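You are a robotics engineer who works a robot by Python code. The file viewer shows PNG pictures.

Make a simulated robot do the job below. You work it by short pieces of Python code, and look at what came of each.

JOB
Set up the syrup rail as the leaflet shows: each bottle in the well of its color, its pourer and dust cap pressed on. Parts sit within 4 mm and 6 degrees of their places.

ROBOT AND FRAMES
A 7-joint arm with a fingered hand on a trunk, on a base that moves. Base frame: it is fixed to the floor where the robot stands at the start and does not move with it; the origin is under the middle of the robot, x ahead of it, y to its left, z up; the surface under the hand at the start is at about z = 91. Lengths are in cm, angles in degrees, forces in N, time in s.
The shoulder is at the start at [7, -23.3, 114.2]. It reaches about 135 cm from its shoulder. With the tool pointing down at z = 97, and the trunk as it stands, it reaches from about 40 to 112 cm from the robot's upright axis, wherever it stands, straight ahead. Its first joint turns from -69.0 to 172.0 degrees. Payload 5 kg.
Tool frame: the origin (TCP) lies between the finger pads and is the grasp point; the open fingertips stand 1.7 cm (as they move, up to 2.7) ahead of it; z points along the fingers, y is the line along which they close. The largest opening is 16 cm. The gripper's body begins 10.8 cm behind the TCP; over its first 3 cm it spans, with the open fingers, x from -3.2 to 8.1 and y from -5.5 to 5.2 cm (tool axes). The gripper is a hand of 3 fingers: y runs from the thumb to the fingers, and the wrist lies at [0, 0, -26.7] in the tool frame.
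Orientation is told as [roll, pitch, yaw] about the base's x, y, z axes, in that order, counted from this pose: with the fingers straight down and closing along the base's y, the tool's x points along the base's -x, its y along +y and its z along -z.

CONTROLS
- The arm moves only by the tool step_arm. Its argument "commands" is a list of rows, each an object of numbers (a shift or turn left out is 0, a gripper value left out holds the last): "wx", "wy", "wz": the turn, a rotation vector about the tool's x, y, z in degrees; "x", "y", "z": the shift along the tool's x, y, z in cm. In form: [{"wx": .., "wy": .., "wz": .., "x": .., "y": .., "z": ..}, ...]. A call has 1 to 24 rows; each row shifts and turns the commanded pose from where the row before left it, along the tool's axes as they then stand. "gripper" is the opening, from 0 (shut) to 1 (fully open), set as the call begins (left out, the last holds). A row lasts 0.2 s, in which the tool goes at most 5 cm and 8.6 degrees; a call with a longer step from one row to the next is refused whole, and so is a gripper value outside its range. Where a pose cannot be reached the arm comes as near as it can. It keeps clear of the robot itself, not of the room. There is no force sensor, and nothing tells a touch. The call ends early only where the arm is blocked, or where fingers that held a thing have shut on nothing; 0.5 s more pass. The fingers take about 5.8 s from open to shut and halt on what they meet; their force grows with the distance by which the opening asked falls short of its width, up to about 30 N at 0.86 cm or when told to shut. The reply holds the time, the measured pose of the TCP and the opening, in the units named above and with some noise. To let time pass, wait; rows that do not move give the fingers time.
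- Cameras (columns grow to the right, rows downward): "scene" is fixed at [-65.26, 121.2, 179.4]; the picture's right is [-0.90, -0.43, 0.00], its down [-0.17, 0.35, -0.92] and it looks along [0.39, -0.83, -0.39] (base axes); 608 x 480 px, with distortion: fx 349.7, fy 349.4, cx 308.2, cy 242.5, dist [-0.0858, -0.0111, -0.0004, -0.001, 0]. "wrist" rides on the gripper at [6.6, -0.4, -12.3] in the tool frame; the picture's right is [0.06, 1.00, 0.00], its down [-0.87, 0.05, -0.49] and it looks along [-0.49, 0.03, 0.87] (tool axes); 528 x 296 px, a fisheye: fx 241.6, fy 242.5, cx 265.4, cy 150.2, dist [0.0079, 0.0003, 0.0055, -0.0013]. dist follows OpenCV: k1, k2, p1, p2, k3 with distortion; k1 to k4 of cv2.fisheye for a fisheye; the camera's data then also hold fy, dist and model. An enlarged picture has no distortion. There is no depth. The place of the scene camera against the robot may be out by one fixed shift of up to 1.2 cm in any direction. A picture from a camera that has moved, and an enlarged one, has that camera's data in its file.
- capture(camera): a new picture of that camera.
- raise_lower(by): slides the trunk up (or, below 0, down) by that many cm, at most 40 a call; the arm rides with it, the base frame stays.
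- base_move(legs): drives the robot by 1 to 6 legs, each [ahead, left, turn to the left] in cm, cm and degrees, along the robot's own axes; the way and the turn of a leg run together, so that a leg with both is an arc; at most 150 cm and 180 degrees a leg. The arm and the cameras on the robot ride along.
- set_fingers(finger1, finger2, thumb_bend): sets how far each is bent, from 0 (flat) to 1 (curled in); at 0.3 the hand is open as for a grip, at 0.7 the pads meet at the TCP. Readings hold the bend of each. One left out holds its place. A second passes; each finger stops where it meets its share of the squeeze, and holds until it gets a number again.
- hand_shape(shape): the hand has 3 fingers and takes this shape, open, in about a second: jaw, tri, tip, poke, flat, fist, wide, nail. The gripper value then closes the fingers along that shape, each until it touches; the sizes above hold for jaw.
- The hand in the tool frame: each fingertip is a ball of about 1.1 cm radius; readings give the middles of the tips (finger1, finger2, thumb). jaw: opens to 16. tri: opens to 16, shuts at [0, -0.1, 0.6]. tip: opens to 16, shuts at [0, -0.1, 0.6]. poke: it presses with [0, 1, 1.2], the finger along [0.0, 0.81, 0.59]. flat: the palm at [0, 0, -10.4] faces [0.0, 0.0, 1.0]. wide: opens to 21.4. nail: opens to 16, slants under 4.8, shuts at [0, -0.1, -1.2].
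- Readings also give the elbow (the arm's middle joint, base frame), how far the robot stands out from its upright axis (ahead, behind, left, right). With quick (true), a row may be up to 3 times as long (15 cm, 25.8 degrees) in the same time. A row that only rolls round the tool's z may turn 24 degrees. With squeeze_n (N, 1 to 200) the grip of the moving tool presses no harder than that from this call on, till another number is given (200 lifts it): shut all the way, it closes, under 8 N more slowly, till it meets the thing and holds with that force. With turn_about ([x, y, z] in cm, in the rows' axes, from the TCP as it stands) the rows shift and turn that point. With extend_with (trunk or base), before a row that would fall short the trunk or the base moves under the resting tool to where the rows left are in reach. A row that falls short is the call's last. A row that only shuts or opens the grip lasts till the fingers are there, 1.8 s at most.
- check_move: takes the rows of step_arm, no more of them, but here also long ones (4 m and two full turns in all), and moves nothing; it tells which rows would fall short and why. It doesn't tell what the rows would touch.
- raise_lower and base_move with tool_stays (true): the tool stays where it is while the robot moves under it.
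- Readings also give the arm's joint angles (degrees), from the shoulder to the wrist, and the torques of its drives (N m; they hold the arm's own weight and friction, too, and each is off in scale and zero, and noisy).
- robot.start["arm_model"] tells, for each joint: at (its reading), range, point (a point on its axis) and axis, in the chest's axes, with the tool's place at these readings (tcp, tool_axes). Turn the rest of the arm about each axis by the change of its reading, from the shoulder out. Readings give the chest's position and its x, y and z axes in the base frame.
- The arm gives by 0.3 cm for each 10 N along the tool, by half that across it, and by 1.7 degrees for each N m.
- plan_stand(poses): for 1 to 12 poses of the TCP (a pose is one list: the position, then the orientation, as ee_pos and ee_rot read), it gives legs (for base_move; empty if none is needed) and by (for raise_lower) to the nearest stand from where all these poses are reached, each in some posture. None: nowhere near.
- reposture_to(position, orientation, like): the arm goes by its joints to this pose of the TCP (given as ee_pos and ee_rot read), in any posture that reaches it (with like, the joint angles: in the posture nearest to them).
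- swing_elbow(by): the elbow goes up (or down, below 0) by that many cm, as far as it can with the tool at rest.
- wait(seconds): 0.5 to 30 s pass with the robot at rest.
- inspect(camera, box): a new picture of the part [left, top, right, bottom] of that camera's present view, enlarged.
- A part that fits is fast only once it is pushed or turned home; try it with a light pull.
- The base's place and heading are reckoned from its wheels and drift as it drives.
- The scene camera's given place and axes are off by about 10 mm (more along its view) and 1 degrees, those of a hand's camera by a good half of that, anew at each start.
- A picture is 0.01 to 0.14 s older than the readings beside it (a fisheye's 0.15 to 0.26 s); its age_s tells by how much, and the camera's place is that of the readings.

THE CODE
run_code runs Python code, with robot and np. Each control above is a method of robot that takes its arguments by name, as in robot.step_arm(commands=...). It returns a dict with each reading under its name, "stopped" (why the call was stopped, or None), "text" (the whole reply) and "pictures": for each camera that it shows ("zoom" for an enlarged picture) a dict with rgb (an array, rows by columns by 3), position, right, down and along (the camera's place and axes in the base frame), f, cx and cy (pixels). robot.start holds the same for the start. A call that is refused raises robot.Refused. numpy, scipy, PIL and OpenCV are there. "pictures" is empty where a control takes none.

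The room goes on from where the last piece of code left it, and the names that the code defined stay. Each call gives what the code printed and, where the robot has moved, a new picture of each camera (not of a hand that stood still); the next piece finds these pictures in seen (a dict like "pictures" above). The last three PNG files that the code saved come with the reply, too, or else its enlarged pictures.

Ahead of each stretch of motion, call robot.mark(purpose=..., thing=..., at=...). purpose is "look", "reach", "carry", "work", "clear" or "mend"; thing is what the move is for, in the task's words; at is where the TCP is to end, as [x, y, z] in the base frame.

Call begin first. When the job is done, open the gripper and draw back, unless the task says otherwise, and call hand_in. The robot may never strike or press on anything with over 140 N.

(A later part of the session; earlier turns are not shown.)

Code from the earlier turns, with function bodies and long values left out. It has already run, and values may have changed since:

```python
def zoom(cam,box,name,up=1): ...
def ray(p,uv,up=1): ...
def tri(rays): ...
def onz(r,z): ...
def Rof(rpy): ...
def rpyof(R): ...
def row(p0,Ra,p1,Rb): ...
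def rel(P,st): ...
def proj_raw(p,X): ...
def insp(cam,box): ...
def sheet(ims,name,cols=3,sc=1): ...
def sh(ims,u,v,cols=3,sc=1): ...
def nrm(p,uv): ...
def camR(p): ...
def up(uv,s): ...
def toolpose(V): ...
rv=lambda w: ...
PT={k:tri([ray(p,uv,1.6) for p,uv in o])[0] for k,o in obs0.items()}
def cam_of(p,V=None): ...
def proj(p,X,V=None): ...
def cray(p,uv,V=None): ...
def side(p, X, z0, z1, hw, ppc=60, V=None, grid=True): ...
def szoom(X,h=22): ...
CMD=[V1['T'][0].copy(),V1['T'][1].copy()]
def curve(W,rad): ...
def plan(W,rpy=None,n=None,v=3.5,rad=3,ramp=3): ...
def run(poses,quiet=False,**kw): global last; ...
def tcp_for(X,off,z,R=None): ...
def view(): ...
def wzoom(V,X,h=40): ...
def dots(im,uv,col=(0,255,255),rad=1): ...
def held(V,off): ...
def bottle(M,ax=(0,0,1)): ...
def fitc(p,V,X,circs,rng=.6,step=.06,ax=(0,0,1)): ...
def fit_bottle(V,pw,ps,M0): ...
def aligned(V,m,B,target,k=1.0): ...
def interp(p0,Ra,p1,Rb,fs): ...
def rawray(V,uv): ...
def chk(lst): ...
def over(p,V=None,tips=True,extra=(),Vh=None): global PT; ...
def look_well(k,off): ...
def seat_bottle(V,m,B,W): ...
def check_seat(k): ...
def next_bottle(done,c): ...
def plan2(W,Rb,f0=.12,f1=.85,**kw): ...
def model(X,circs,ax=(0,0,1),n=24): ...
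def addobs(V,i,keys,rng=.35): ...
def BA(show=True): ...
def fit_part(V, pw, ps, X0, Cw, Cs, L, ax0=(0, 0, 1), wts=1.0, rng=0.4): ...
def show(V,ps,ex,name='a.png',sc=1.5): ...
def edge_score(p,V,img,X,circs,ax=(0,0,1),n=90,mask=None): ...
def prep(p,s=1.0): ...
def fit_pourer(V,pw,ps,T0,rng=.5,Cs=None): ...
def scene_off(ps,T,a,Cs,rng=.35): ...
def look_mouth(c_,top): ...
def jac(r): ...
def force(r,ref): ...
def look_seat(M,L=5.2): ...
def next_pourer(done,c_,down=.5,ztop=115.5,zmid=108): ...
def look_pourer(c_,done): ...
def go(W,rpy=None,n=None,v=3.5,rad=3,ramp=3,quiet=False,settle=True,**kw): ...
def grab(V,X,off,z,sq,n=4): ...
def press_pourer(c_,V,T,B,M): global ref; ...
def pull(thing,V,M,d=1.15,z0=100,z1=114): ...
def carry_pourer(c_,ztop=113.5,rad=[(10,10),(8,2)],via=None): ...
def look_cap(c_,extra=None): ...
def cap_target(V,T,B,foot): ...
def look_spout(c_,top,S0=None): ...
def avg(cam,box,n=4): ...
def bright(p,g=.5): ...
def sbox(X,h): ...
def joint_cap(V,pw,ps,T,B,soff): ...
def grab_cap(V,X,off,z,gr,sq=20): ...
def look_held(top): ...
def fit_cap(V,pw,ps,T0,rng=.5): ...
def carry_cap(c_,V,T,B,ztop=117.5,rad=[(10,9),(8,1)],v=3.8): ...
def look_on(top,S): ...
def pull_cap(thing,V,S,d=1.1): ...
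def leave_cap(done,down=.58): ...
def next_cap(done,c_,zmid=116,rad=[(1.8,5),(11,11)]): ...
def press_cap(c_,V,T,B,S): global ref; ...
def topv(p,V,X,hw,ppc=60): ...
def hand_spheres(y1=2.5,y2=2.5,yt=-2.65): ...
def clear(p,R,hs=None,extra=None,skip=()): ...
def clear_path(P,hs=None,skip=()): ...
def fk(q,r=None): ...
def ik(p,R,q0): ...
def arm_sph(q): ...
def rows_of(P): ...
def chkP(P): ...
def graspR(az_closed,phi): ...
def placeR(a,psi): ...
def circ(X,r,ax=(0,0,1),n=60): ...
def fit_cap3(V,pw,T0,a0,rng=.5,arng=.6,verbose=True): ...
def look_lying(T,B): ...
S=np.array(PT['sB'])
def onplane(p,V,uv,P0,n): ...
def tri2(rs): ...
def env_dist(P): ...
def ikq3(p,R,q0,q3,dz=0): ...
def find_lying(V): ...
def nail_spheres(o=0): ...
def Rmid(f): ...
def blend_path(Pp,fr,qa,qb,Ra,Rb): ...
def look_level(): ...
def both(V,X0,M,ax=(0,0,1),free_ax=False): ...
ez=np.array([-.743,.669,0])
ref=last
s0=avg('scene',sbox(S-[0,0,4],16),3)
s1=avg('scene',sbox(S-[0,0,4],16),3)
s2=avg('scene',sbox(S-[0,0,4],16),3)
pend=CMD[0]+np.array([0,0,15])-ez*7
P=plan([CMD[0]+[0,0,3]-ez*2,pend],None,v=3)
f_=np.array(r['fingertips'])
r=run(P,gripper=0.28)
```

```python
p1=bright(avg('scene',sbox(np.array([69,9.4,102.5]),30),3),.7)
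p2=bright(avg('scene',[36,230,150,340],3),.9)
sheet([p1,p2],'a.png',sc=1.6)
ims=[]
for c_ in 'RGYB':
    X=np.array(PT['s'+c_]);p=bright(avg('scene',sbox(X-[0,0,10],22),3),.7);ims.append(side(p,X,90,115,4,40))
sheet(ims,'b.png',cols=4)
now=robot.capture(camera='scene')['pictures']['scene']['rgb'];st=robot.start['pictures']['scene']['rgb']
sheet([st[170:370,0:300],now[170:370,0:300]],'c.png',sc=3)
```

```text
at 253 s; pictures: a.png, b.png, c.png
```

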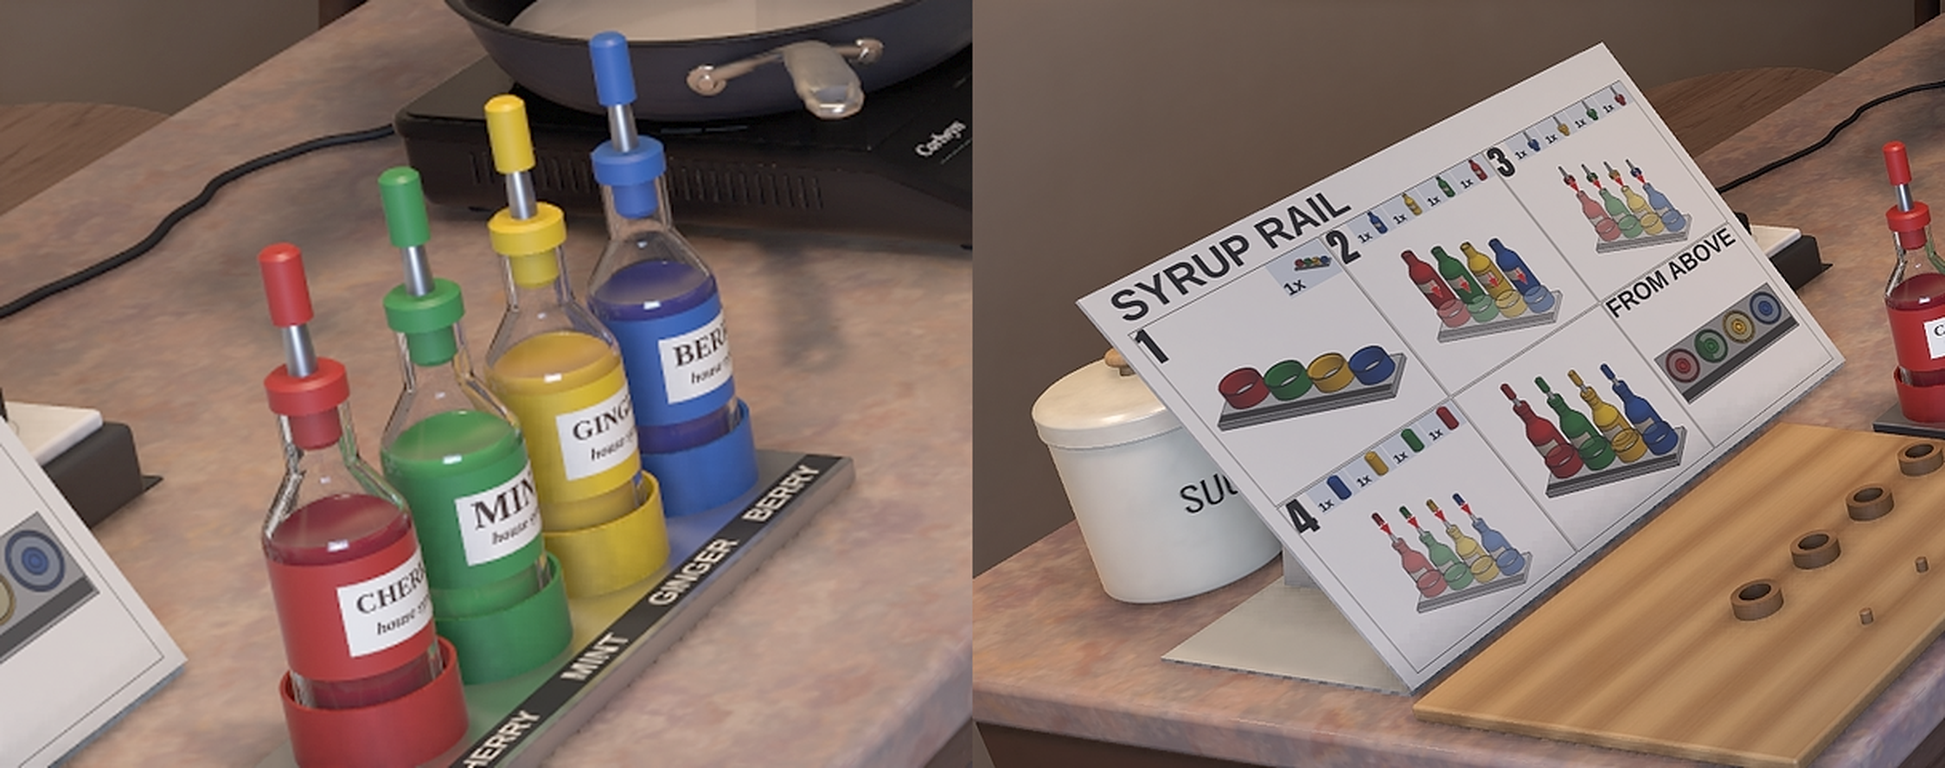

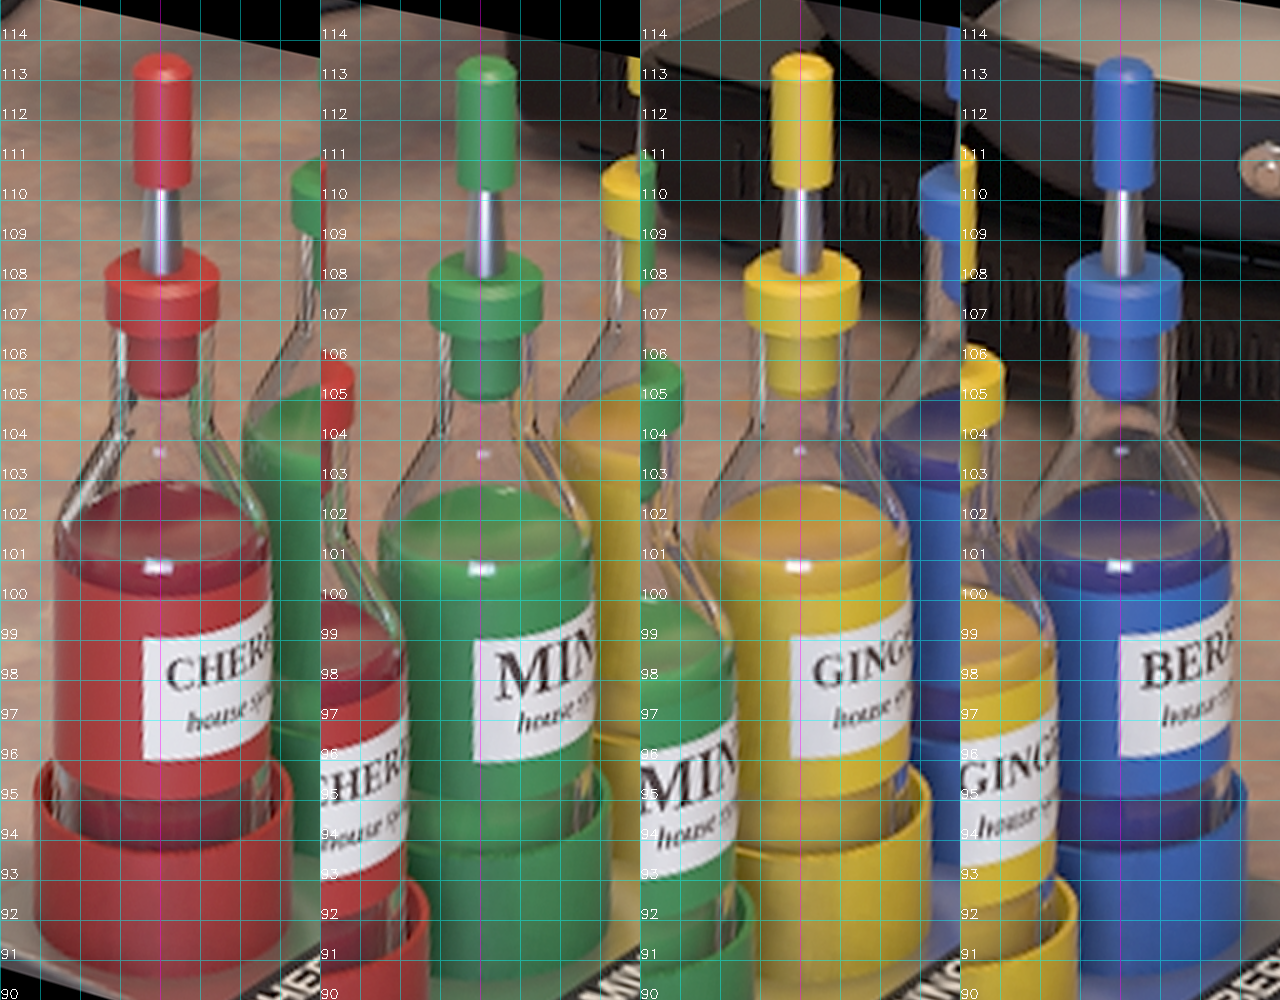

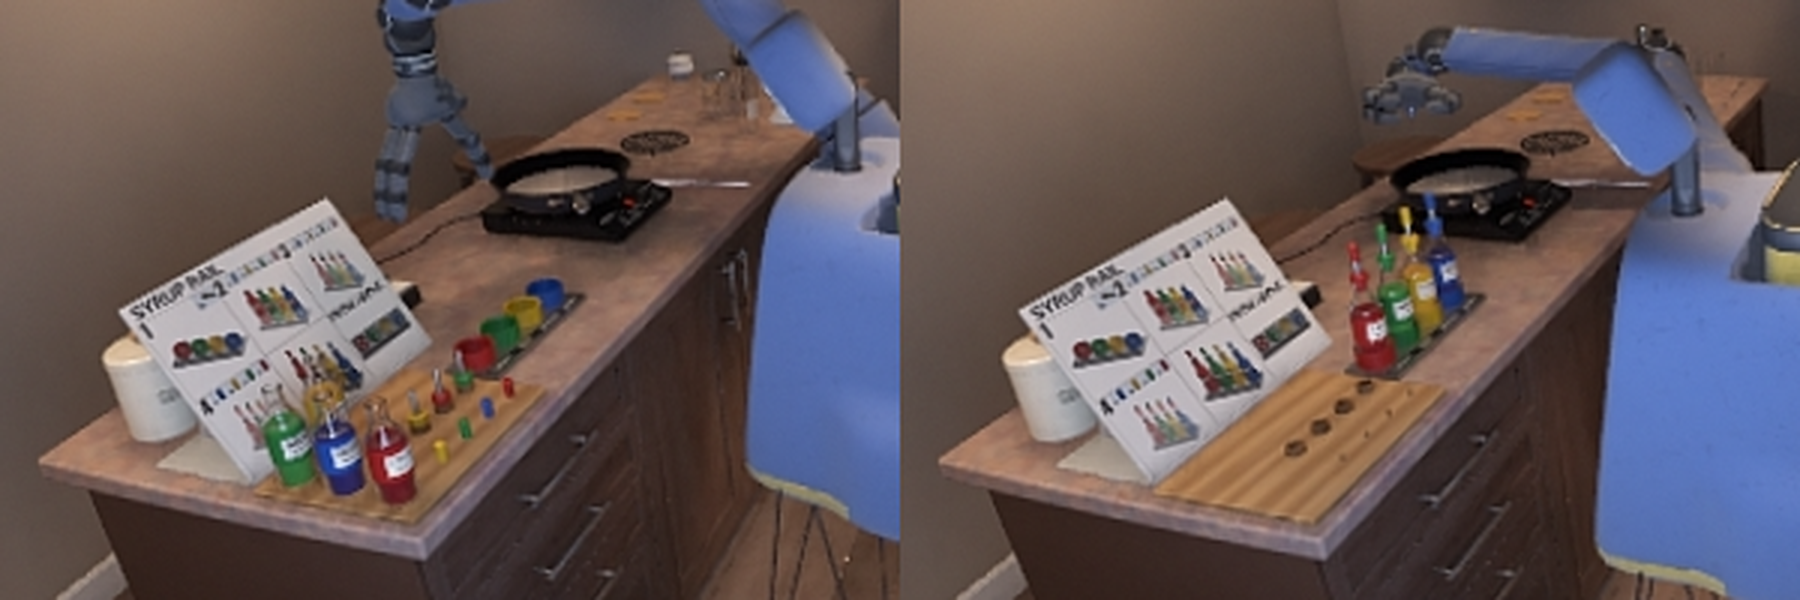

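Request:
hand_in()

```text
Handed in.
```

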